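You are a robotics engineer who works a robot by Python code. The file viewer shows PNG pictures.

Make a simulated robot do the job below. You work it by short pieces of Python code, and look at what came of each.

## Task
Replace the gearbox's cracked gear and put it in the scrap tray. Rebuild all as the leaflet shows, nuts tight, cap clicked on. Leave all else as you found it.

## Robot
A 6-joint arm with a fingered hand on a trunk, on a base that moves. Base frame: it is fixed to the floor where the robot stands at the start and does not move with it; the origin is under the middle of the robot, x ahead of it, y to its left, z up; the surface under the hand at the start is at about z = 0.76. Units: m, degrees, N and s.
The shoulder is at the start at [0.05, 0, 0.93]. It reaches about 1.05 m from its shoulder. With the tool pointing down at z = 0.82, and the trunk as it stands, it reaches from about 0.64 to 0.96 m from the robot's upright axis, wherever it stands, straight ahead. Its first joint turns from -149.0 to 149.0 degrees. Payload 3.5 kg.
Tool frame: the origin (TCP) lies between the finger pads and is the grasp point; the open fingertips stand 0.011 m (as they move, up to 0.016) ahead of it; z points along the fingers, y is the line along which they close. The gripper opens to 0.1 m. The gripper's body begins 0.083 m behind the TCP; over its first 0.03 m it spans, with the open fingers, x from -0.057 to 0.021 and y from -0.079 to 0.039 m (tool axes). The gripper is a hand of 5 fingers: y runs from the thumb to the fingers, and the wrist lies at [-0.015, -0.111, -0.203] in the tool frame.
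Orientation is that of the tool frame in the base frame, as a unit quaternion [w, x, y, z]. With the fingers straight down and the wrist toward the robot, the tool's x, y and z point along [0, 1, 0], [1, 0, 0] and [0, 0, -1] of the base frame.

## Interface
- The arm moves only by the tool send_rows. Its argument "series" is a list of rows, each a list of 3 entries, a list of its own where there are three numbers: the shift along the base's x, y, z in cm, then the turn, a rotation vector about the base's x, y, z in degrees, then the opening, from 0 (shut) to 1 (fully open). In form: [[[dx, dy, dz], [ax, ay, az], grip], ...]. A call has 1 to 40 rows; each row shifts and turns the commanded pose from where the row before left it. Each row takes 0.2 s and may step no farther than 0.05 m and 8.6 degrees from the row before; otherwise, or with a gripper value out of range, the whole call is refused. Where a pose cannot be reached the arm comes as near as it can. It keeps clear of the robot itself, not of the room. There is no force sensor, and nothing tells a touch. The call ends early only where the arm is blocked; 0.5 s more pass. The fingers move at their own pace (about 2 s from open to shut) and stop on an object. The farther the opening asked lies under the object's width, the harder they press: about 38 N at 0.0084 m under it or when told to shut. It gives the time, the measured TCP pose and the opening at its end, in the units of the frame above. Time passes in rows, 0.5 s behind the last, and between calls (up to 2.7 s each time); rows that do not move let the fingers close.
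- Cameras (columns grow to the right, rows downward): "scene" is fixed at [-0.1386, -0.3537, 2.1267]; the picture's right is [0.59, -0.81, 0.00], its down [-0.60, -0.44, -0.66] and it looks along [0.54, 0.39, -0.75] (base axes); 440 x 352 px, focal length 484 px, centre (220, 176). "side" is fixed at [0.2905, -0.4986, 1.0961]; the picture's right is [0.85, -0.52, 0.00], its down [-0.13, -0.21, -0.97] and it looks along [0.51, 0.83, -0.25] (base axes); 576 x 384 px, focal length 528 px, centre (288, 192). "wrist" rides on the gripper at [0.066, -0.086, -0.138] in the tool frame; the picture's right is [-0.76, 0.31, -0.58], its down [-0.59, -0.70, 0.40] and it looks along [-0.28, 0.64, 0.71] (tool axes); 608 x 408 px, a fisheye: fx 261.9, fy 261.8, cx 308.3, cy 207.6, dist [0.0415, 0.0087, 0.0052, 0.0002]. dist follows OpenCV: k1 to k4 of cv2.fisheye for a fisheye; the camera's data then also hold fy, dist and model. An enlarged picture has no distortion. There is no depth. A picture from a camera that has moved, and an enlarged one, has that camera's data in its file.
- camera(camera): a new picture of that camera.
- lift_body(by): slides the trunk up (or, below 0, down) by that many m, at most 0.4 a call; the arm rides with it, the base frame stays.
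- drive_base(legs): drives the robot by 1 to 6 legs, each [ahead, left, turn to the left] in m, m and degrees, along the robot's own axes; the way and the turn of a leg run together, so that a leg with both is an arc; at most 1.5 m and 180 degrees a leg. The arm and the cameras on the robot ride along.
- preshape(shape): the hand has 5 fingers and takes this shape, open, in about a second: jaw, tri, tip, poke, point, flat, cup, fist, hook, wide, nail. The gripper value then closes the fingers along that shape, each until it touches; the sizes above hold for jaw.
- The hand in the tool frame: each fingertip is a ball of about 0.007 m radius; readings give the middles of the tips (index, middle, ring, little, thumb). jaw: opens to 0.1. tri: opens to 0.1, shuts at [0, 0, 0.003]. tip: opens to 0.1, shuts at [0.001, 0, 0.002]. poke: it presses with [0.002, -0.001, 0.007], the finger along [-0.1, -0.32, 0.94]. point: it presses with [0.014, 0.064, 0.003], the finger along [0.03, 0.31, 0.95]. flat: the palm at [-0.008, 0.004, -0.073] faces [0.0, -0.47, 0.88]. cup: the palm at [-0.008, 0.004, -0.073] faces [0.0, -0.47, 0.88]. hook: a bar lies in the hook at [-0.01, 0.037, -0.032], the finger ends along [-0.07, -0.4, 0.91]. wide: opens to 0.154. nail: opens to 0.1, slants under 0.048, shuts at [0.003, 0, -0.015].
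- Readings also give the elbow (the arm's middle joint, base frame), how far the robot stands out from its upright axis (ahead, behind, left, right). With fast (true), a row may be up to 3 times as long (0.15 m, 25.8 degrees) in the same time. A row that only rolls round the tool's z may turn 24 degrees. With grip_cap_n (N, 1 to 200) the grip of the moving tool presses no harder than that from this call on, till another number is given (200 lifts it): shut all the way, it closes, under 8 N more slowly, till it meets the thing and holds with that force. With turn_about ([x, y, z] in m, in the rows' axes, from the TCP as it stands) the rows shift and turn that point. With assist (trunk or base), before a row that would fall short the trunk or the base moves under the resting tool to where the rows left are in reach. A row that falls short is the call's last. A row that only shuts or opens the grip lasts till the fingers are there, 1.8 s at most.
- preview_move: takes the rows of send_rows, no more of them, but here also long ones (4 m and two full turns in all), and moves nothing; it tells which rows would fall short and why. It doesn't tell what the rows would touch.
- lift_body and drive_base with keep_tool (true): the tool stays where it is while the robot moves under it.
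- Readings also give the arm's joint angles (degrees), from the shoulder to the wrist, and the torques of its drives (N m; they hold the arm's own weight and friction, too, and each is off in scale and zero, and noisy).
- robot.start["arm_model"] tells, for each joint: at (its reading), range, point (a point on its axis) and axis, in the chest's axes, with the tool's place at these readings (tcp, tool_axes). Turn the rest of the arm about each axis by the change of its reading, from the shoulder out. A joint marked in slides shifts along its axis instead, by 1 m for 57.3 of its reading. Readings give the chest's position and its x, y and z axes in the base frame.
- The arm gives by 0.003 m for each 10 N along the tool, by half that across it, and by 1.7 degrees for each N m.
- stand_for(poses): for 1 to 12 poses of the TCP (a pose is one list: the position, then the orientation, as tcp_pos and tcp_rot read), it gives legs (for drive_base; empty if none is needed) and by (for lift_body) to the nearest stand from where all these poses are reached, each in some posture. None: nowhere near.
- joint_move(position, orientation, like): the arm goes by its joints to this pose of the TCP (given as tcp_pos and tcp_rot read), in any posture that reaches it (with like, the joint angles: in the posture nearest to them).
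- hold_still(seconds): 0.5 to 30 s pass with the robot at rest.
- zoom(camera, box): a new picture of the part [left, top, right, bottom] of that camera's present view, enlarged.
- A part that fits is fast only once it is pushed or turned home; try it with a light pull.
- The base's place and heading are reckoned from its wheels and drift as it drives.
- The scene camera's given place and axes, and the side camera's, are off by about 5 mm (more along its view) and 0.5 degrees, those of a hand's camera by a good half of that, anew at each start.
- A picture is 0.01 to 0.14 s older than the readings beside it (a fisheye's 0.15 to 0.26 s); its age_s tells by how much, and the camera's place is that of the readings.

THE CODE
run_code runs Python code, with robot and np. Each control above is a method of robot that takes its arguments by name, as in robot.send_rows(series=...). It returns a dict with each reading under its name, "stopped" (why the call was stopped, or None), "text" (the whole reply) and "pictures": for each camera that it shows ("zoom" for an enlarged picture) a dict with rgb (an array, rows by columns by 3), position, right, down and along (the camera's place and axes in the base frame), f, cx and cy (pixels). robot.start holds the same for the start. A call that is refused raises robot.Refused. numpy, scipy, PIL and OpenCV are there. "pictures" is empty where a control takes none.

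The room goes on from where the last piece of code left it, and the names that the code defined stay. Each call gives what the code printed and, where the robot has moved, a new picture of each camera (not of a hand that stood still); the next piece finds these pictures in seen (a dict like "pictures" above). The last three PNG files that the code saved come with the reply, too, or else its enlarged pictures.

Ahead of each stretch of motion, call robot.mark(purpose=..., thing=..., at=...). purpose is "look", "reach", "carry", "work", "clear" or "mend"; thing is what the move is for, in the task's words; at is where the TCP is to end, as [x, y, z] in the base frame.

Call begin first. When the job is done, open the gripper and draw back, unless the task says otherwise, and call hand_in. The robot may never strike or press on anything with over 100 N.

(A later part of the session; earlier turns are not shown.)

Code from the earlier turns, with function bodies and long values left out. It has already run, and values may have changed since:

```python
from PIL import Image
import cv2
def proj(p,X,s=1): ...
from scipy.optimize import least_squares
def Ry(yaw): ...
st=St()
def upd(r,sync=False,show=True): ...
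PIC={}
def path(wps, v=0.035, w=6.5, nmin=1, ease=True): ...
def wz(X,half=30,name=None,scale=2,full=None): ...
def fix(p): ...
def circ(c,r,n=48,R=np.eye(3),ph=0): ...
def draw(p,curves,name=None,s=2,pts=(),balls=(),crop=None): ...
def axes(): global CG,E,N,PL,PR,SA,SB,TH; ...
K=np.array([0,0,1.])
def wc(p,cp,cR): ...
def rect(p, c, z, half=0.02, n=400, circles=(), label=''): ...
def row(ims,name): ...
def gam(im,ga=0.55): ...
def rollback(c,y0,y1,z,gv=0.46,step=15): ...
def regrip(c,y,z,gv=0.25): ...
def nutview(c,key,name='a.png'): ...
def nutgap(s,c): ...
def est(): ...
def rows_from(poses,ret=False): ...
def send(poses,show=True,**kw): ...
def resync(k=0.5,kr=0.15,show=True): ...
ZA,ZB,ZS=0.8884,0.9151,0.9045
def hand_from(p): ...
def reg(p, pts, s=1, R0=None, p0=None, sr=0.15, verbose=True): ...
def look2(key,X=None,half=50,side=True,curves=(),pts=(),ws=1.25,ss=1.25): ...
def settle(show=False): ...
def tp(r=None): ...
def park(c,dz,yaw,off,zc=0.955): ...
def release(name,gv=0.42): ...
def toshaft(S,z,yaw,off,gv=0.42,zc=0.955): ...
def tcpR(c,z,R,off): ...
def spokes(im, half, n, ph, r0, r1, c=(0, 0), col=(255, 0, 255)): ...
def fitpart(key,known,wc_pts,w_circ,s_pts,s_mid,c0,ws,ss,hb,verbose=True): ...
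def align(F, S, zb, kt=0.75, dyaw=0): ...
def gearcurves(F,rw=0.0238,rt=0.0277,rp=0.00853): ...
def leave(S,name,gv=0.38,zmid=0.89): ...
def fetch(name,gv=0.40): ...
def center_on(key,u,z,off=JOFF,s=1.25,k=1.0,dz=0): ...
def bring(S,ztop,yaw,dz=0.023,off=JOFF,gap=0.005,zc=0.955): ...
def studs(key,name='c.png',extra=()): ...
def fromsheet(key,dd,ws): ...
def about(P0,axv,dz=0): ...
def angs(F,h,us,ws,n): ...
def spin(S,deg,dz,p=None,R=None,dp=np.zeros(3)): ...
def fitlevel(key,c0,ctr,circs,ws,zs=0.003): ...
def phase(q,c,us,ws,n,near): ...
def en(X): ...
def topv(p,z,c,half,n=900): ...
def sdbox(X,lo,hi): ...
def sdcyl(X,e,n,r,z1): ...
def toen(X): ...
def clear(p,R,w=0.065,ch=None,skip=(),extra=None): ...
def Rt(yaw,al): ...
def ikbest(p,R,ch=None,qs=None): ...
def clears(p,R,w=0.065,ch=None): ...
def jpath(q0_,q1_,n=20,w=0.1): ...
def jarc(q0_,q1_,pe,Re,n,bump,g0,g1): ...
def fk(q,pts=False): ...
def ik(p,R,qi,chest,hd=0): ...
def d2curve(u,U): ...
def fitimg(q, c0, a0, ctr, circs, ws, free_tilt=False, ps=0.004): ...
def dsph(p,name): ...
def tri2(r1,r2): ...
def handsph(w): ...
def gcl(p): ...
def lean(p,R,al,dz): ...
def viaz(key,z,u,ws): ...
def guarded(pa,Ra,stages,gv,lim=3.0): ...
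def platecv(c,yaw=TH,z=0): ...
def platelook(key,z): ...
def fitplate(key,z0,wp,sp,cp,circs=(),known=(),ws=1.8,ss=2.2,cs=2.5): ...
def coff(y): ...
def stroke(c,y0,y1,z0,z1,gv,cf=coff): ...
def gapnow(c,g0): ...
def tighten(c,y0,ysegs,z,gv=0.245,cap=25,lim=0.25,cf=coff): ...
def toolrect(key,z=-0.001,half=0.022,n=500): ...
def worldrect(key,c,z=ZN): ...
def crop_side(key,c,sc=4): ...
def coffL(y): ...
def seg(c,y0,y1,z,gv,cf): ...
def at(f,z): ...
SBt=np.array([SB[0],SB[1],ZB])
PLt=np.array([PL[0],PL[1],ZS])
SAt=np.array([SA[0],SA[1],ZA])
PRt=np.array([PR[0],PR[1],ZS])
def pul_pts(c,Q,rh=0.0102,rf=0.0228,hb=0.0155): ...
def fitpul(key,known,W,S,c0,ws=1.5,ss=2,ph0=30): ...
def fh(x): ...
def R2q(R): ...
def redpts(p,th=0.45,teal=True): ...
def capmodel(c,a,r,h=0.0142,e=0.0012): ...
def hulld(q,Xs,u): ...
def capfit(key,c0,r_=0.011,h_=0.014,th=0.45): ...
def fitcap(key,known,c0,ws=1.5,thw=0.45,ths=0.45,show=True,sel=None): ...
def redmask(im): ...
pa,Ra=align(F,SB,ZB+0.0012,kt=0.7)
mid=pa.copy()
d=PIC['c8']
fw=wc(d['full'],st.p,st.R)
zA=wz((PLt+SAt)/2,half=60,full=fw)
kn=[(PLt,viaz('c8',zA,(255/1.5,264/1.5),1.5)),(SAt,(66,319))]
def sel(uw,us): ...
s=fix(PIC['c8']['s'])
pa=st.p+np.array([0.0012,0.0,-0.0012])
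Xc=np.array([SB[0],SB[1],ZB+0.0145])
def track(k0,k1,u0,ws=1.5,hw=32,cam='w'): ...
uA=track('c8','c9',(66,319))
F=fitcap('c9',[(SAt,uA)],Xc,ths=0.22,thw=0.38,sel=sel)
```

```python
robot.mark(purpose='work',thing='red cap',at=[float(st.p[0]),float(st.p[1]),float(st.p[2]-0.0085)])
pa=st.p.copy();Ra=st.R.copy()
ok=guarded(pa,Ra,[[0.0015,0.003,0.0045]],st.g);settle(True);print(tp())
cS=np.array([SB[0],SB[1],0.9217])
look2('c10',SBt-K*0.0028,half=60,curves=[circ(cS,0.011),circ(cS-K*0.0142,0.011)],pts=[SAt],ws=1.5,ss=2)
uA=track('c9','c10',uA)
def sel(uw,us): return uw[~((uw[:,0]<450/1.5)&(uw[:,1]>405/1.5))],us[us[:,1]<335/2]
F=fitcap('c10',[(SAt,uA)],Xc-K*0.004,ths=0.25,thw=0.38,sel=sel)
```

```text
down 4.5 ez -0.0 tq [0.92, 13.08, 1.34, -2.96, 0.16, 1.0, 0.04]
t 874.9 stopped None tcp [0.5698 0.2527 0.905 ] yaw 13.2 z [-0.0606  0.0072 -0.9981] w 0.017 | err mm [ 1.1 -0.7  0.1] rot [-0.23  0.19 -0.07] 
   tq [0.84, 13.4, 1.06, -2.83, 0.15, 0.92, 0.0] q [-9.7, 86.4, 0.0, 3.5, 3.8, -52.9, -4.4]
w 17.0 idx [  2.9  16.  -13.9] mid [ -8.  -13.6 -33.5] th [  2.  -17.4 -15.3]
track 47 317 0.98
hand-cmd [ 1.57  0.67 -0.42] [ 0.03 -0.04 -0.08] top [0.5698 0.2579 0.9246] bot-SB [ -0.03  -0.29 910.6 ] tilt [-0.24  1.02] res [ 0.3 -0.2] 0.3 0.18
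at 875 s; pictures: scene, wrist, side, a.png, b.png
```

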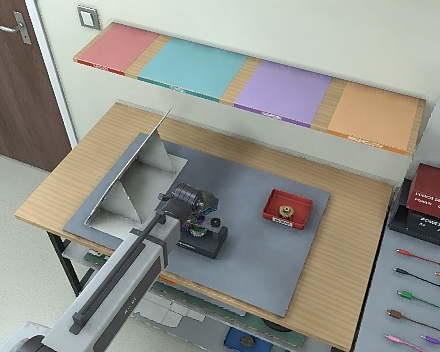

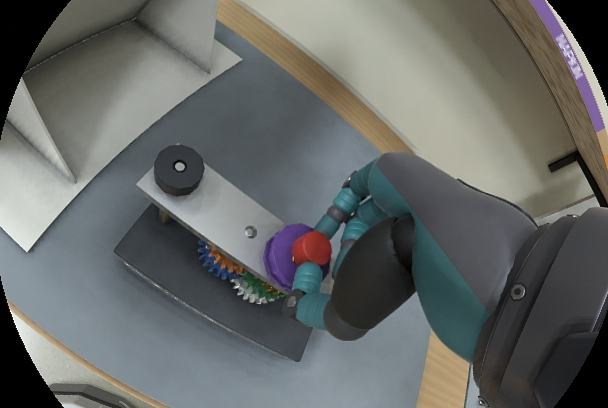

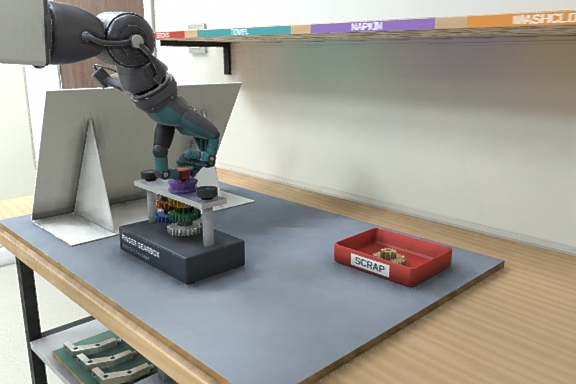

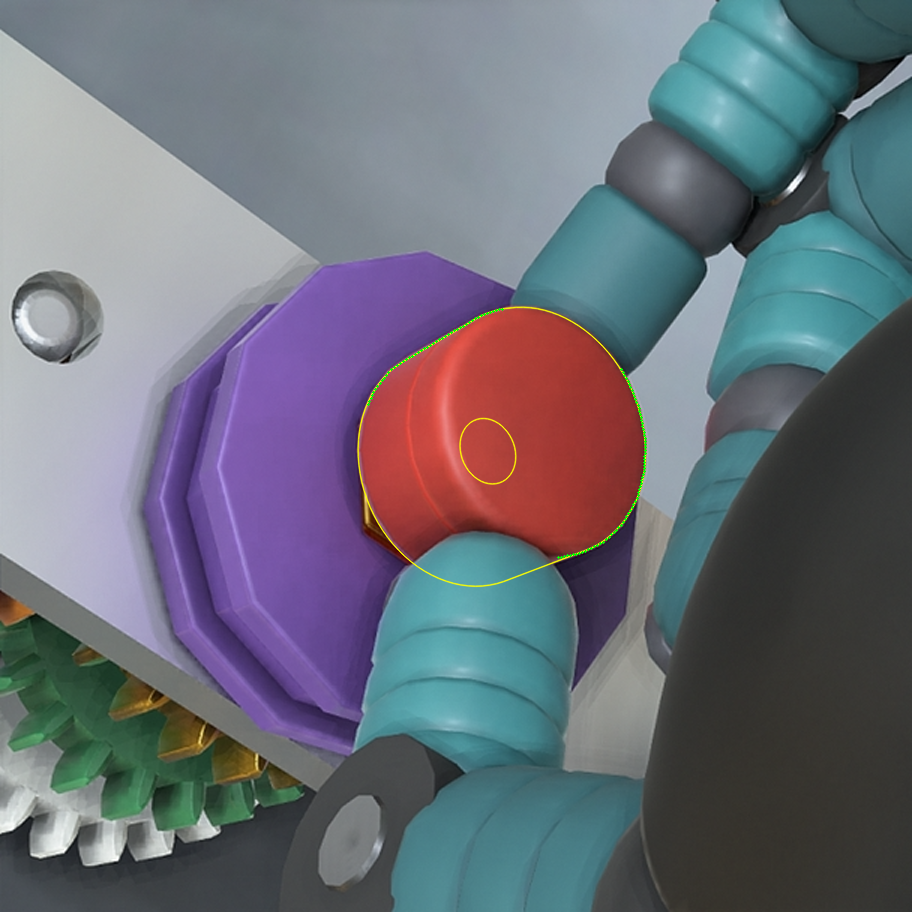

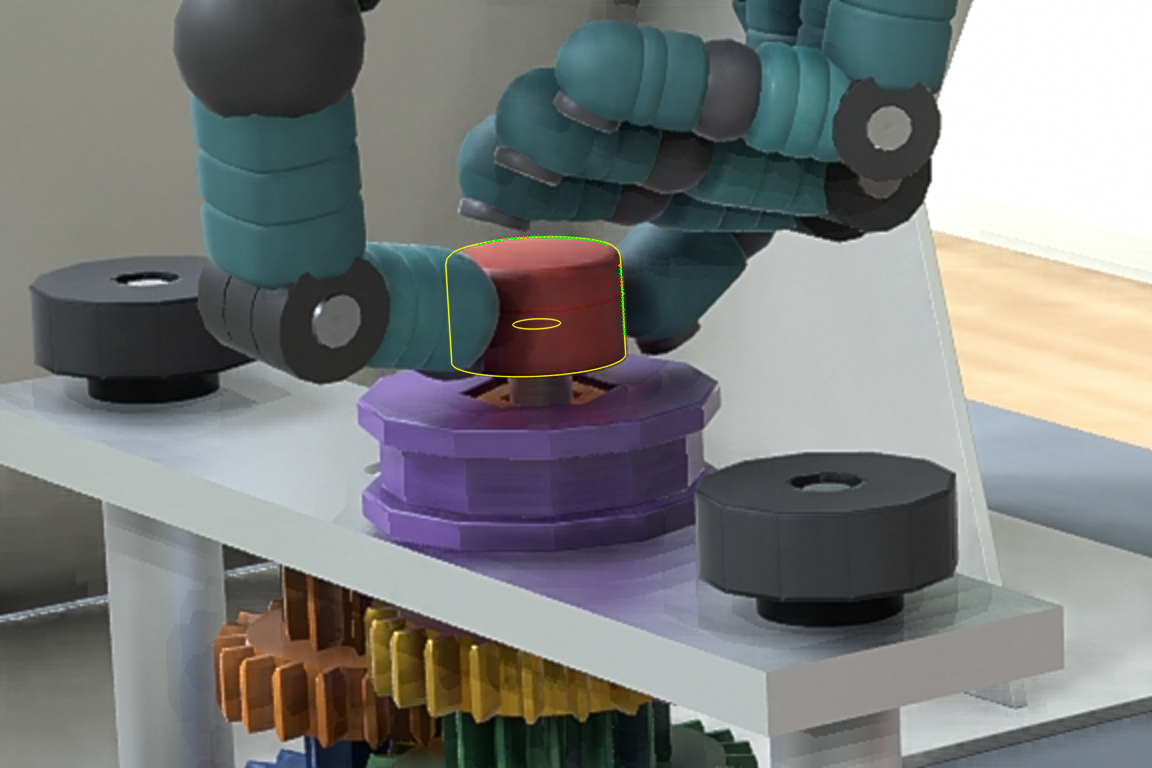

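```python
ok=guarded(pa,Ra,[[0.006,0.007,0.008]],st.g);settle(True);print(tp())
look2('c11',SBt-K*0.0028,half=60,curves=[circ(cS,0.011),circ(cS-K*0.0142,0.011)],pts=[SAt],ws=1.5,ss=2)
uA=track('c10','c11',uA)
F=fitcap('c11',[(SAt,uA)],cS,ths=0.25,thw=0.38,sel=sel,show=False)
```

```text
down 8.0 ez 1.6 tq [0.19, 12.18, 1.16, -3.39, 0.07, 0.76, -0.01]
t 876.2 stopped None tcp [0.5709 0.2529 0.903 ] yaw 13.0 z [-0.0606  0.0073 -0.9981] w 0.0172 | err mm [ 2.2 -0.5  1.6] rot [-0.23  0.19 -0.23] 
   tq [0.85, 12.44, 1.41, -3.46, 0.16, 0.61, 0.01] q [-9.7, 86.1, 0.0, 3.6, 3.8, -52.6, -4.5]
w 17.2 idx [  2.9  16.  -13.9] mid [ -8.  -13.6 -33.5] th [  2.  -17.4 -15.3]
track 32 324 0.96
hand-cmd [1.48 0.6  0.73] [ 0.04 -0.05 -0.1 ] top [0.5697 0.2578 0.9233] bot-SB [ -0.17  -0.28 909.29] tilt [0.08 0.63] res [ 0.3 -0.2] 0.31 0.22
at 876 s; pictures: scene, wrist, side, a.png, b.png
```

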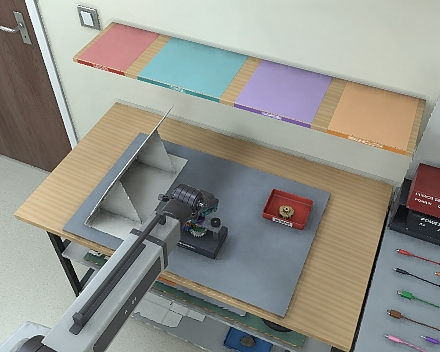

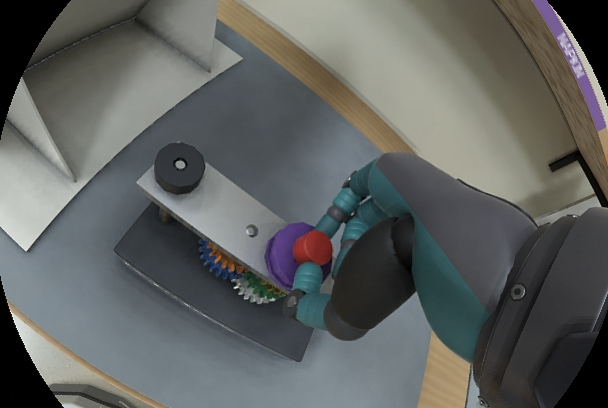

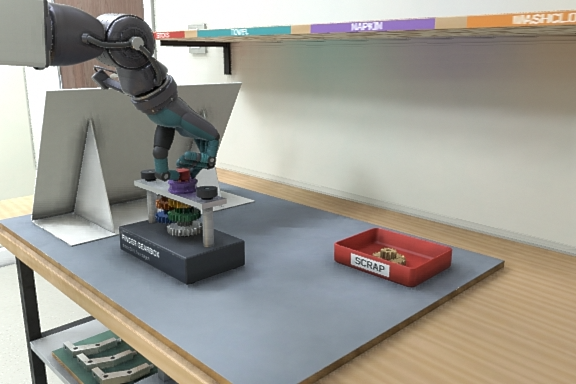

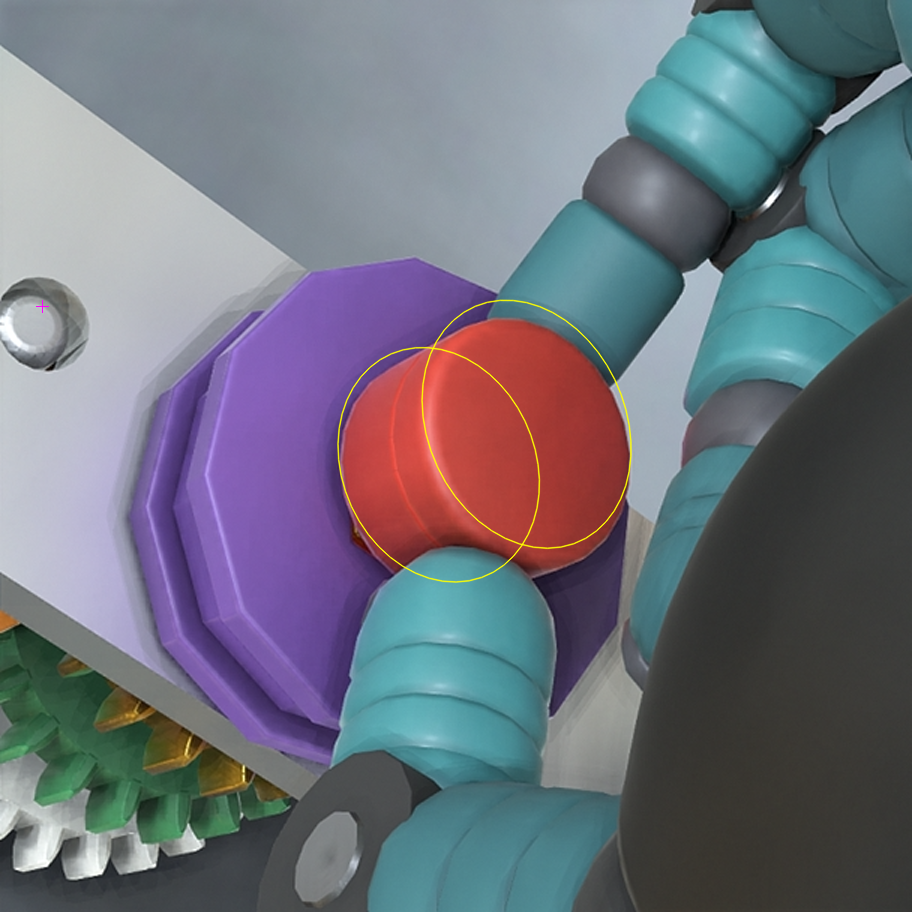

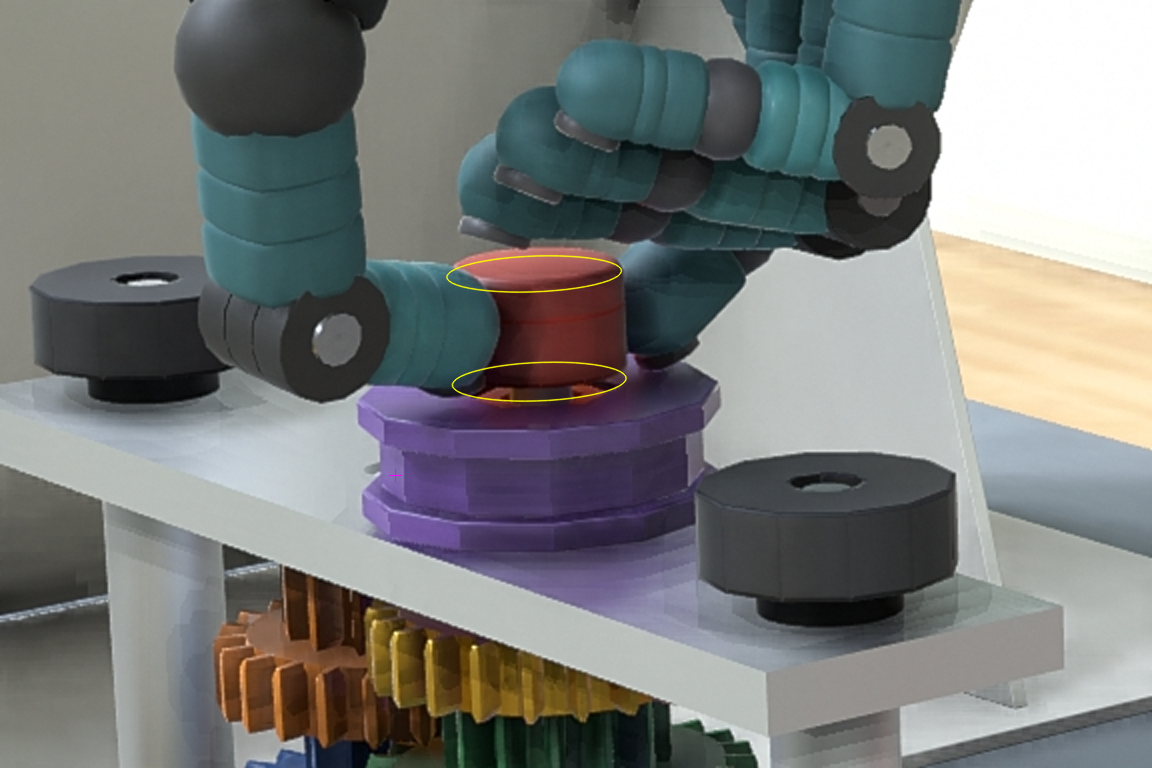

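```python
send([(st.p+K*0.0008,st.R,0.125)],show=False,grip_cap_n=25);settle(True);print(tp())
def capz(key):
    look2(key,SBt-K*0.0028,half=60,curves=[circ(cS,0.011),circ(cS-K*0.0142,0.011)],pts=[SAt],ws=1.5,ss=2)
    s=fix(PIC[key]['s']);us=redpts(s,0.25);us=us[us[:,1]<335/2]
    so=least_squares(lambda x:np.r_[hulld(s,capmodel(cS+K*x[0]+np.array([0.85,-0.52,0])*x[1],K,0.011,0.014),us)],[0,0],x_scale=1e-3,loss='soft_l1',f_scale=0.5);print(key,'cap top %.4f'%(cS[2]+so.x[0]),'lat %.2f'%(so.x[1]*1000),np.abs(so.fun).mean().round(2))
capz('c12')
for k in ['cap_g','c11']:
    s=fix(PIC[k]['s']);us=redpts(s,0.25);v0=proj(s,cS)[1];us=us[us[:,1]<v0+30]
    so=least_squares(lambda x:np.r_[hulld(s,capmodel(cS+K*x[0]+np.array([0.85,-0.52,0])*x[1],K,0.011,0.014),us)],[0,0],x_scale=1e-3,loss='soft_l1',f_scale=0.5);print(k,cS[2]+so.x[0],so.x[1],np.abs(so.fun).mean())
```

```text
t 877.6 stopped None tcp [0.5706 0.2527 0.9028] yaw 13.2 z [-0.0609  0.01   -0.9981] w 0.0153 | err mm [ 1.9 -0.7  0.6] rot [-0.07  0.2  -0.07] 
   tq [0.47, 13.26, 1.18, -2.44, 0.27, 1.06, 0.03] q [-9.7, 86.1, 0.0, 3.5, 3.8, -52.6, -4.5]
w 15.3 idx [  3.1  15.6 -14.5] mid [ -7.9 -15.9 -47.4] th [  3.1 -16.4 -13.8]
c12 cap top 0.9232 lat -0.08 0.19
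cap_g 0.9218885493331301 -0.0013849386938140785 1.0607135547948041
c11 0.9231476890542459 -0.00011488236954309974 0.18187980055557587
at 878 s; pictures: scene, wrist, side, a.png, b.png
```

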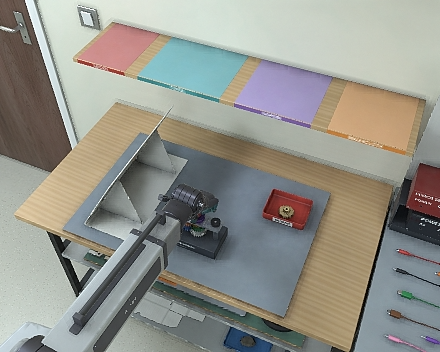

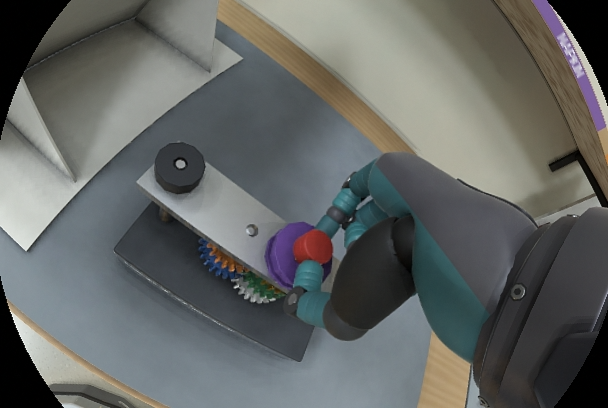

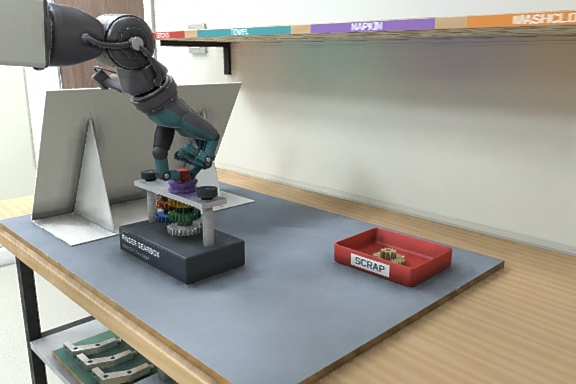

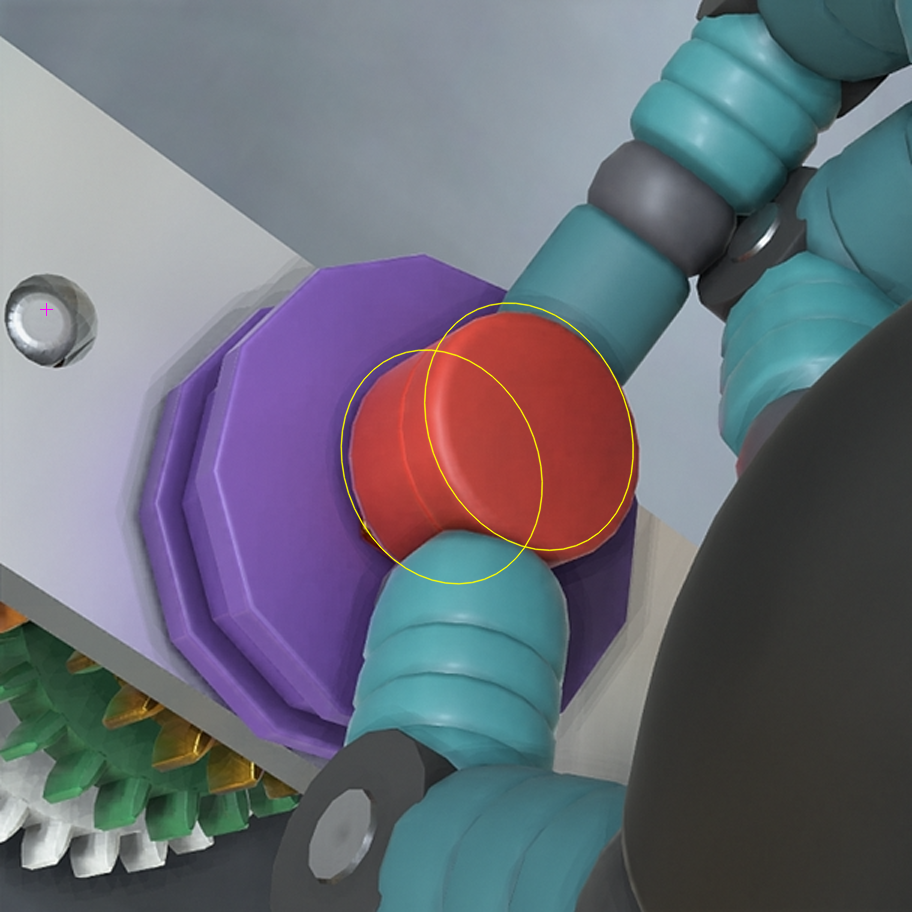

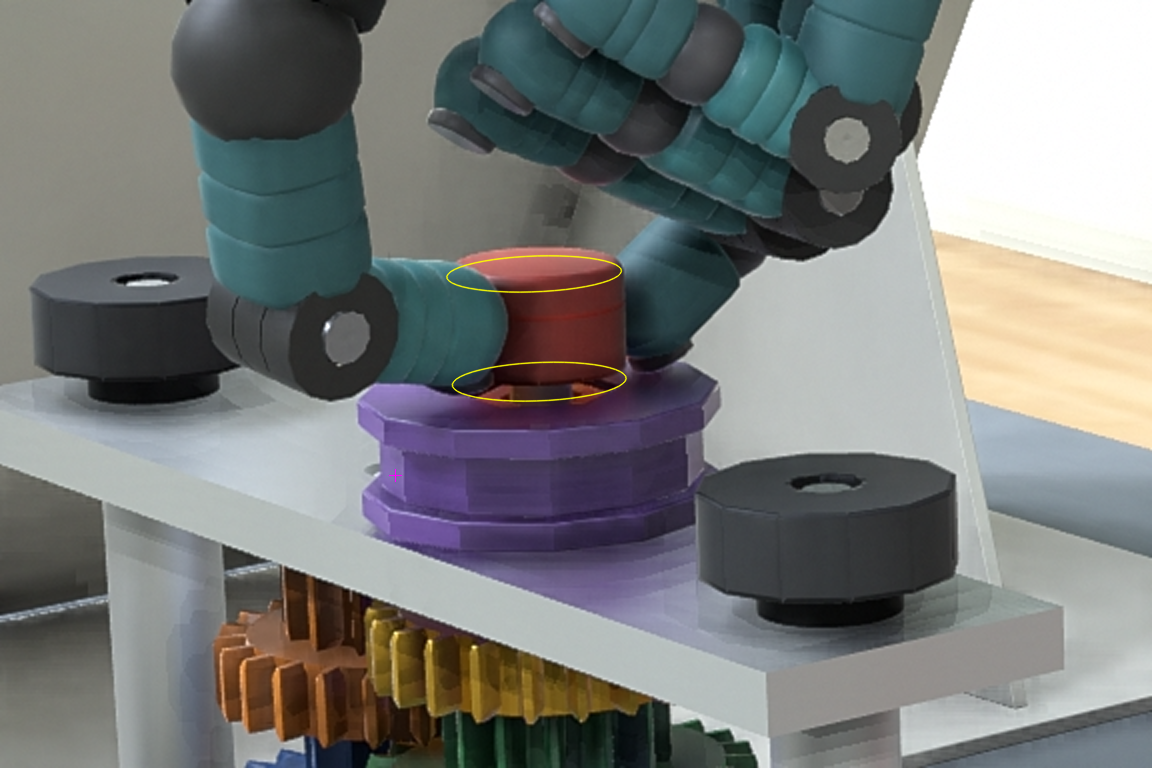

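```python
pb=st.p.copy()
send([(pb-K*z,st.R,st.g) for z in (0.002,0.004)],show=False);settle(True);print(tp())
capz('c13')
```

```text
t 879.1 stopped None tcp [0.5688 0.2524 0.9006] yaw 13.1 z [-0.0581  0.0104 -0.9983] w 0.015 | err mm [ 0.1 -1.   2.4] rot [-0.05  0.04 -0.16] 
   tq [-0.6, 10.47, 1.21, -1.35, 0.4, 0.56, 0.01] q [-9.6, 85.9, 0.0, 3.6, 3.9, -52.2, -4.6]
w 15.0 idx [  4.   13.8 -15.1] mid [ -8.2 -15.1 -49.7] th [  3.1 -16.4 -13.8]
c13 cap top 0.9231 lat -0.04 0.26
at 879 s; pictures: scene, wrist, side, a.png, b.png
```

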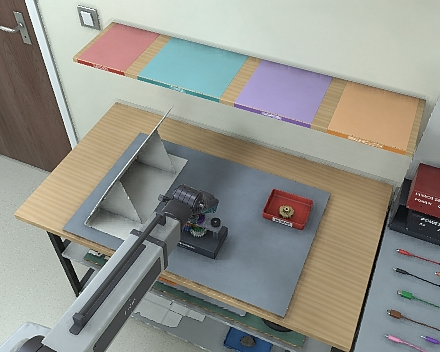

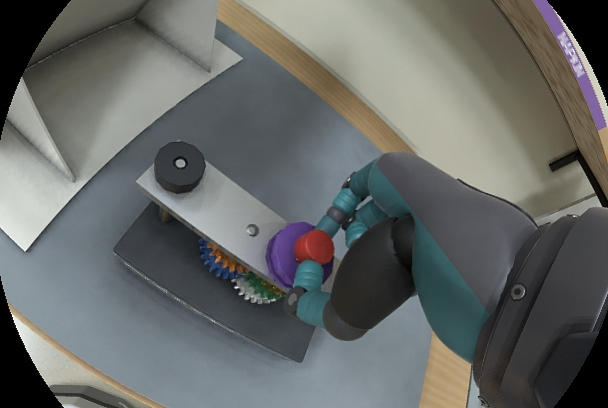

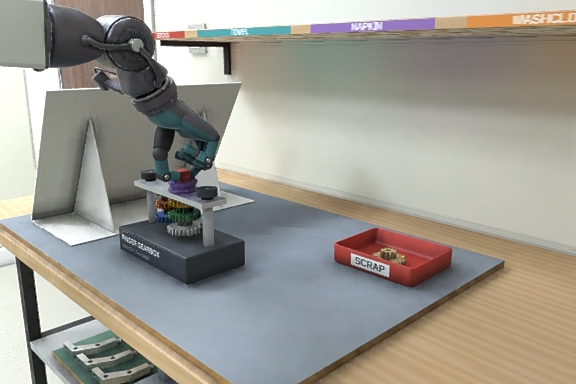

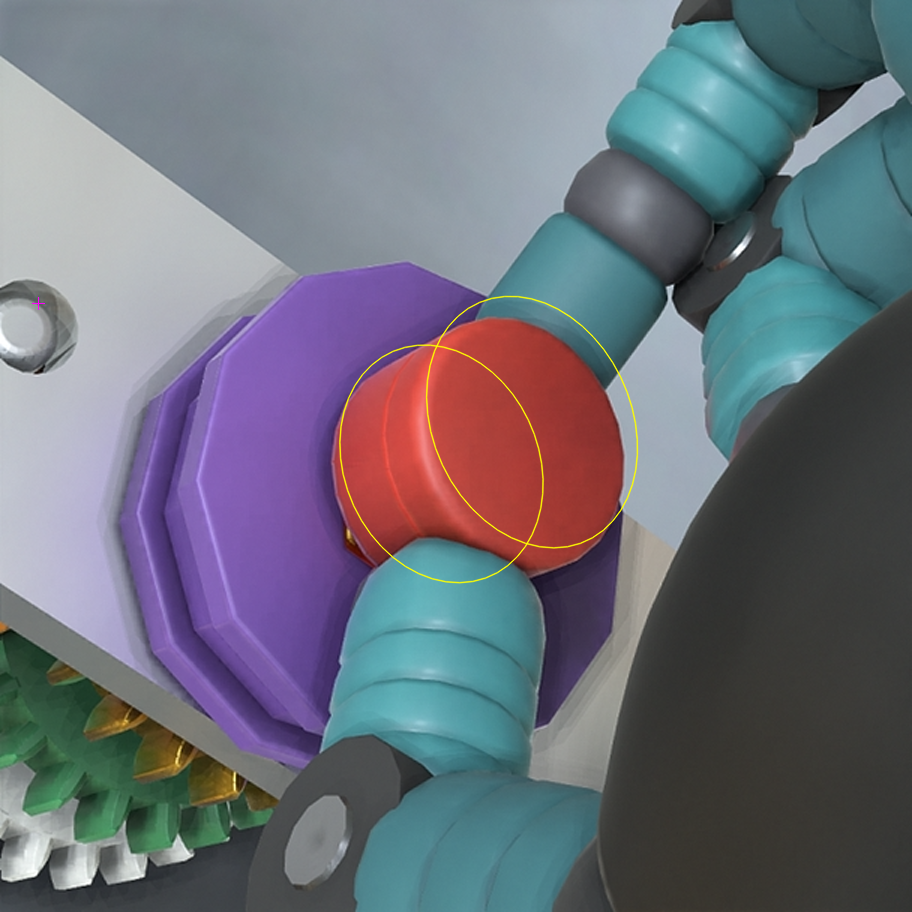

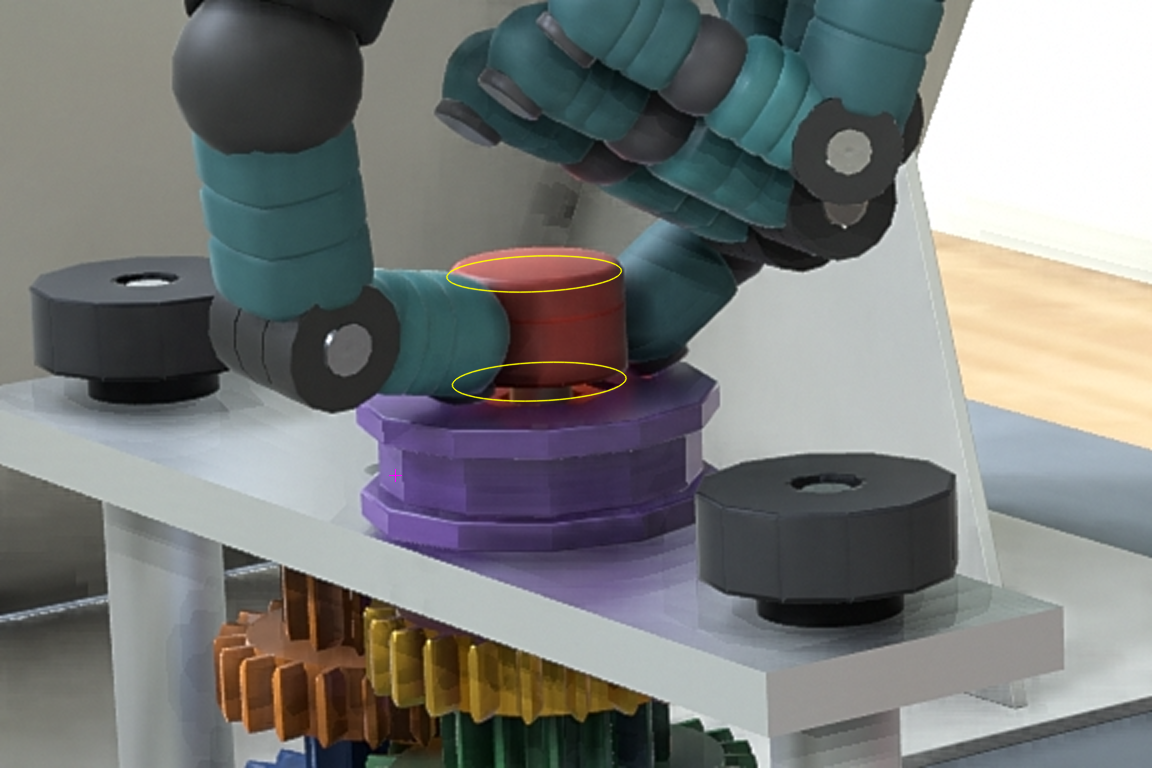

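```python
robot.mark(purpose='clear',thing='red cap',at=[0.568,0.255,0.948])
a=st.p.copy()+K*0.004
send([(a,st.R,0.30)],show=False,grip_cap_n=15)
send([(a,st.R,0.32)],show=False) if st.r['width']<0.024 else None
print(tp())
R=Ry(13)
pp=cS-R@np.array([0.002,-0.001,0])-np.array([0.0015,0.0006,0]);pp[2]=0.948
send(path([(a+K*0.022,st.R,0.36),(pp,R,0.4)],v=0.02),show=False)
r=robot.preshape(shape='poke');upd(r);st.g=1.0;print(r['fingertips'],r['width'])
capz('c14')
d=PIC['c14'];bs=[d['cp']+np.array([0.0015,0.0006,0])+d['cR']@t for t in d['tips']]
draw(d['s'],[circ(cS,0.011)],'b.png',s=2,balls=bs);None
```

```text
w 32.1 idx [  1.7  23.6 -13.8] mid [ -8.  -12.5 -33.7] th [  2.5 -23.8 -14.7]
t 884.0 stopped None tcp [0.5701 0.2552 0.9483] yaw 13.2 z [-0.0044  0.0009 -1.    ] w 0.0001 | err mm [ 0.3 -0.4  0.3] rot [0.06 0.25 0.23] 
   tq [1.14, 13.6, 1.21, -1.17, 0.07, 0.86, 0.0] q [-10.4, 90.4, 0.0, 3.0, 2.1, -53.8, -3.4]
[[0.0017, 0.0051, 0.0015], [-0.0091, -0.0094, -0.0278], [-0.0244, -0.0153, -0.0364], [-0.037, -0.0127, -0.0403], [0.0099, -0.0012, -0.037]] 0.0001
c14 cap top 0.9233 lat -0.26 0.24
at 884 s; pictures: scene, wrist, side, a.png, b.png
```

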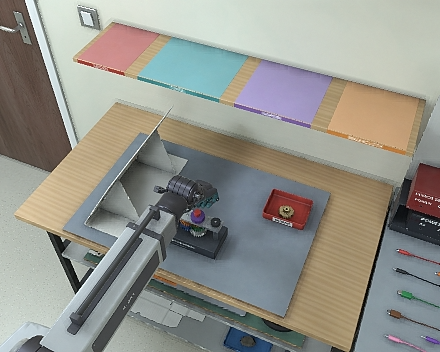

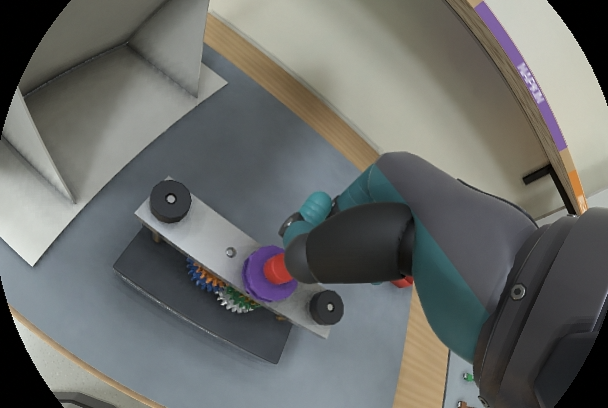

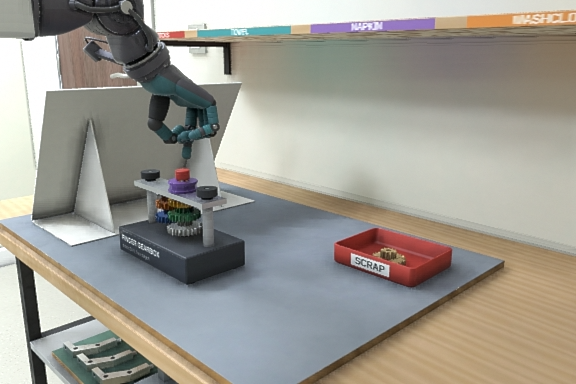

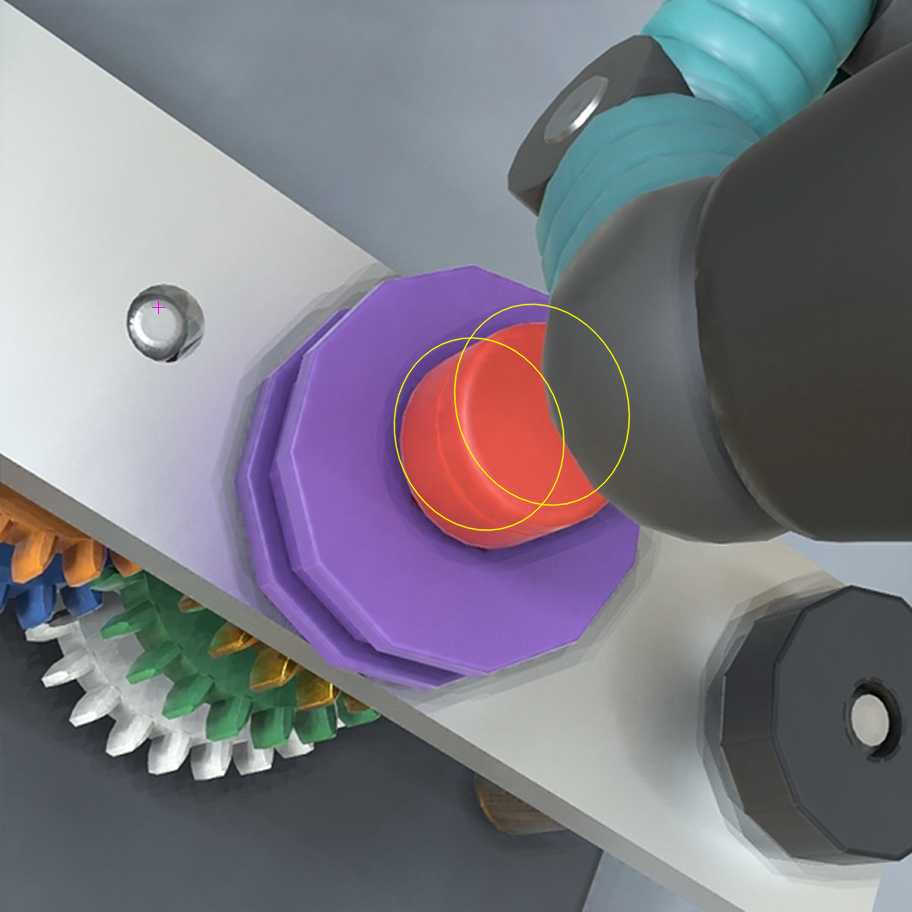

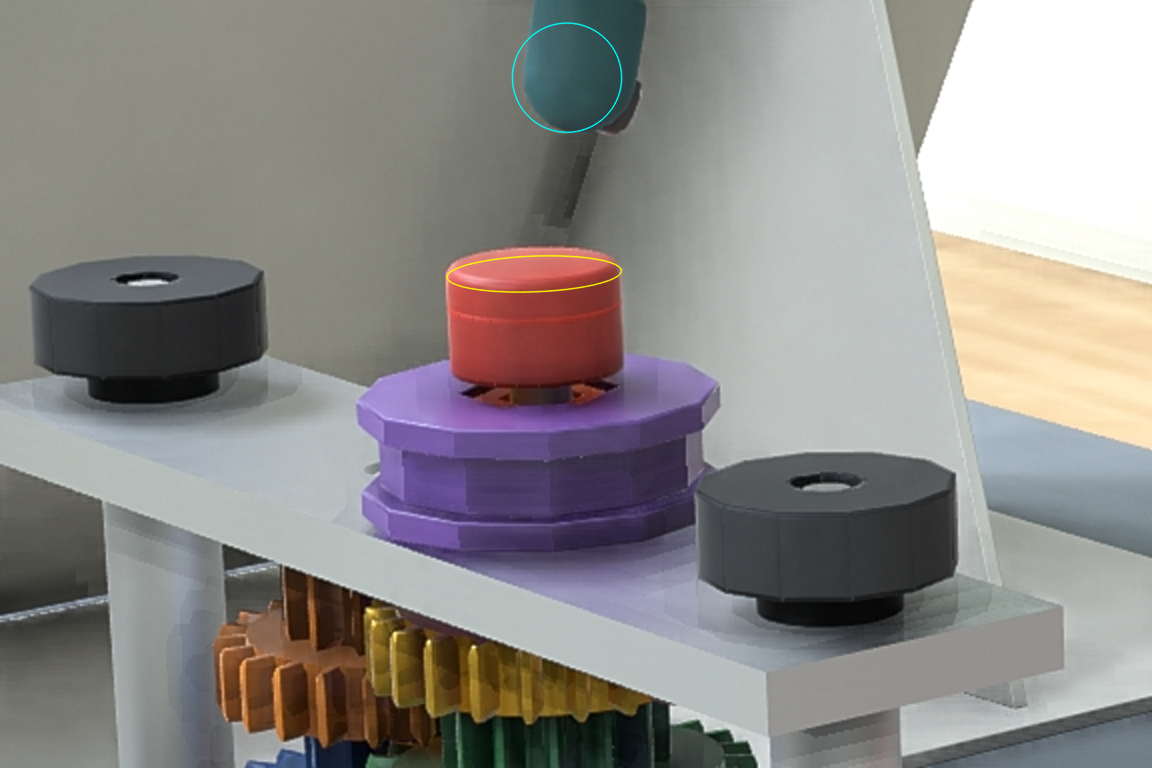

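```python
pp=st.p-N*0.0075;pp[2]=0.9318
robot.mark(purpose='work',thing='red cap',at=[float(pp[0]),float(pp[1]),0.925])
send([(pp+K*0.009,st.R,1.0),(pp+K*0.003,st.R,1.0),(pp-K*0.001,st.R,1.0),(pp-K*0.004,st.R,1.0),(pp-K*0.006,st.R,1.0)],show=False);settle(True);print(st.r['fingertips'][0])
capz('c15')
```

```text
t 885.9 stopped None tcp [0.5638 0.2538 0.931 ] yaw 13.1 z [-0.0003  0.0028 -1.    ] w 0.0001 | err mm [ 1.3 -0.1  5.2] rot [0.17 0.02 0.07] 
   tq [0.91, 7.22, 1.29, -3.94, -0.09, -1.06, -0.05] q [-10.2, 88.4, 0.0, 2.6, 2.4, -51.5, -3.7]
[0.0033, 0.0013, 0.0005]
c15 cap top 0.9214 lat -0.24 1.41
at 886 s; pictures: scene, wrist, side, a.png, b.png
```

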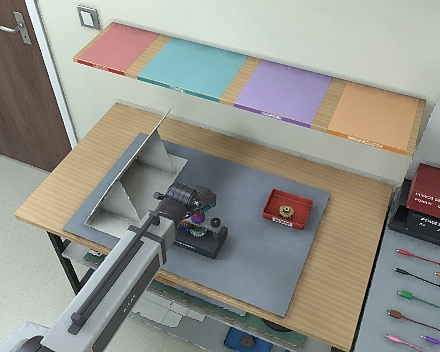

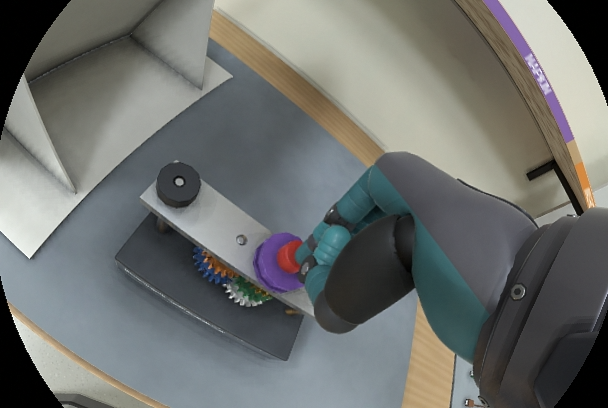

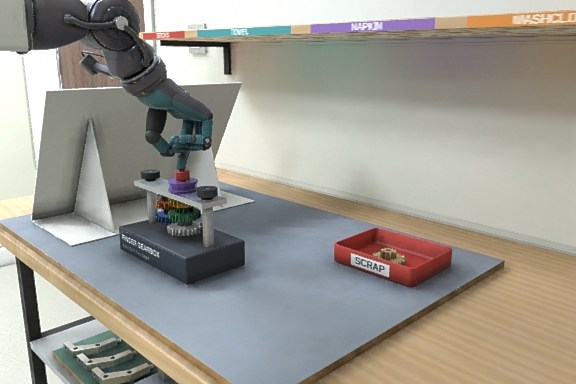

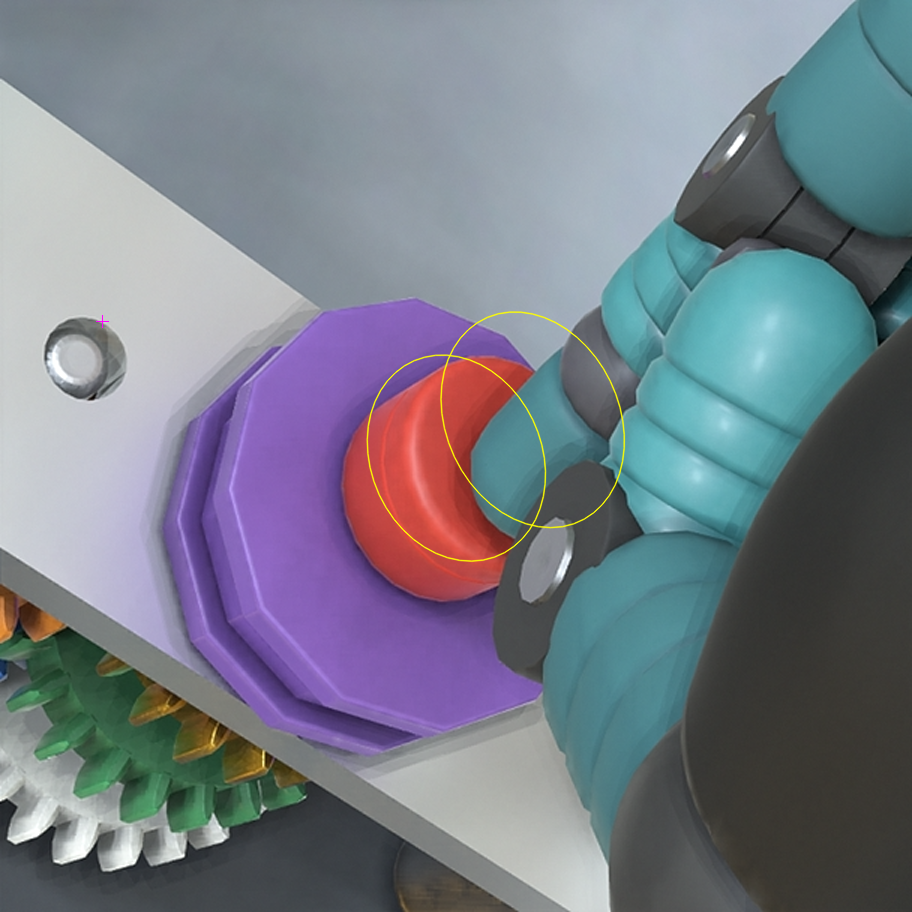

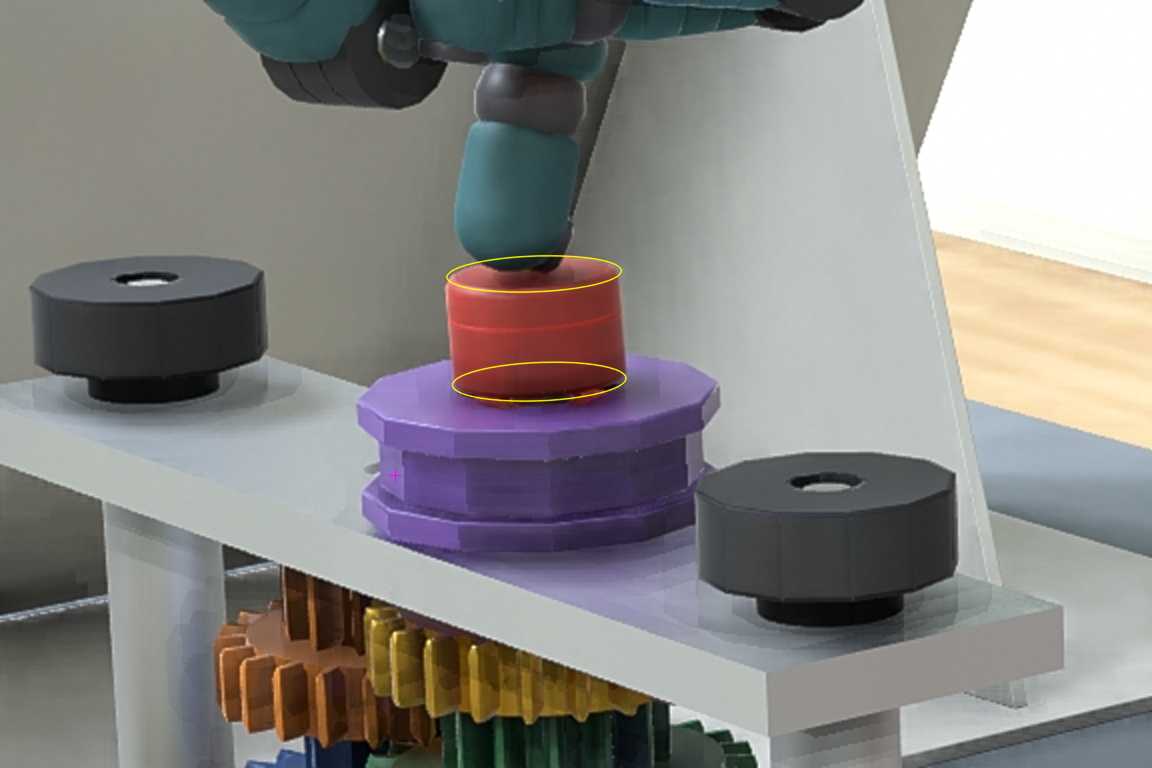

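```python
send([(pp-K*0.0085+N*0.0005,st.R,1.0)],show=False);settle(True);capz('c16')
robot.mark(purpose='clear',thing='red cap',at=[0.566,0.255,0.948])
R=Ry(13);pn=cS-R@np.array([0.0028,-0.0003,0])-np.array([0.0015,0.0006,0]);pn[2]=0.948
send([(pp-K*0.003,st.R,1.0),(pp+K*0.006,st.R,1.0),(pn,R,1.0)],show=False);settle(True);capz('c17')
ims=[]
for k in ['cap_g','c14','c16','c17']:
    s=fix(PIC[k]['s']);u=proj(s,cS-K*0.007,4);im=draw(s,[],s=4);x,y=int(round(u[0])),int(round(u[1]));im=gam(im[y-220:y+260,x-220:x+220].copy(),0.8)
    for yy in range(20,480,40): cv2.line(im,(0,yy),(10,yy),(255,255,0),1)
    cv2.putText(im,k,(14,14),0,0.5,(255,255,0),1);ims.append(im)
Image.fromarray(np.vstack([np.hstack(ims[:2]),np.hstack(ims[2:])])).save('c.png')
```

```text
t 886.9 stopped None tcp [0.5659 0.2532 0.93  ] yaw 13.1 z [ 0.0022  0.0059 -1.    ] w 0.0001 | err mm [ 2.9 -0.9  6.7] rot [ 0.34 -0.12  0.07] 
   tq [0.0, 3.72, 1.26, -3.94, -0.06, -2.13, -0.16] q [-10.2, 88.3, 0.0, 2.6, 2.5, -51.3, -3.7]
c16 cap top 0.9215 lat -0.23 1.43
t 888.5 stopped None tcp [0.5725 0.2543 0.9487] yaw 13.3 z [-0.0041 -0.0019 -1.    ] w 0.0001 | err mm [ 3.2 -0.3  0.7] rot [-0.1   0.23  0.32] 
   tq [1.04, 13.06, 1.11, -1.36, 0.14, 1.0, 0.01] q [-10.1, 90.6, 0.0, 3.0, 2.3, -54.0, -3.7]
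c17 cap top 0.9221 lat 0.02 0.25
at 888 s; pictures: scene, wrist, side, a.png, b.png, c.png
```

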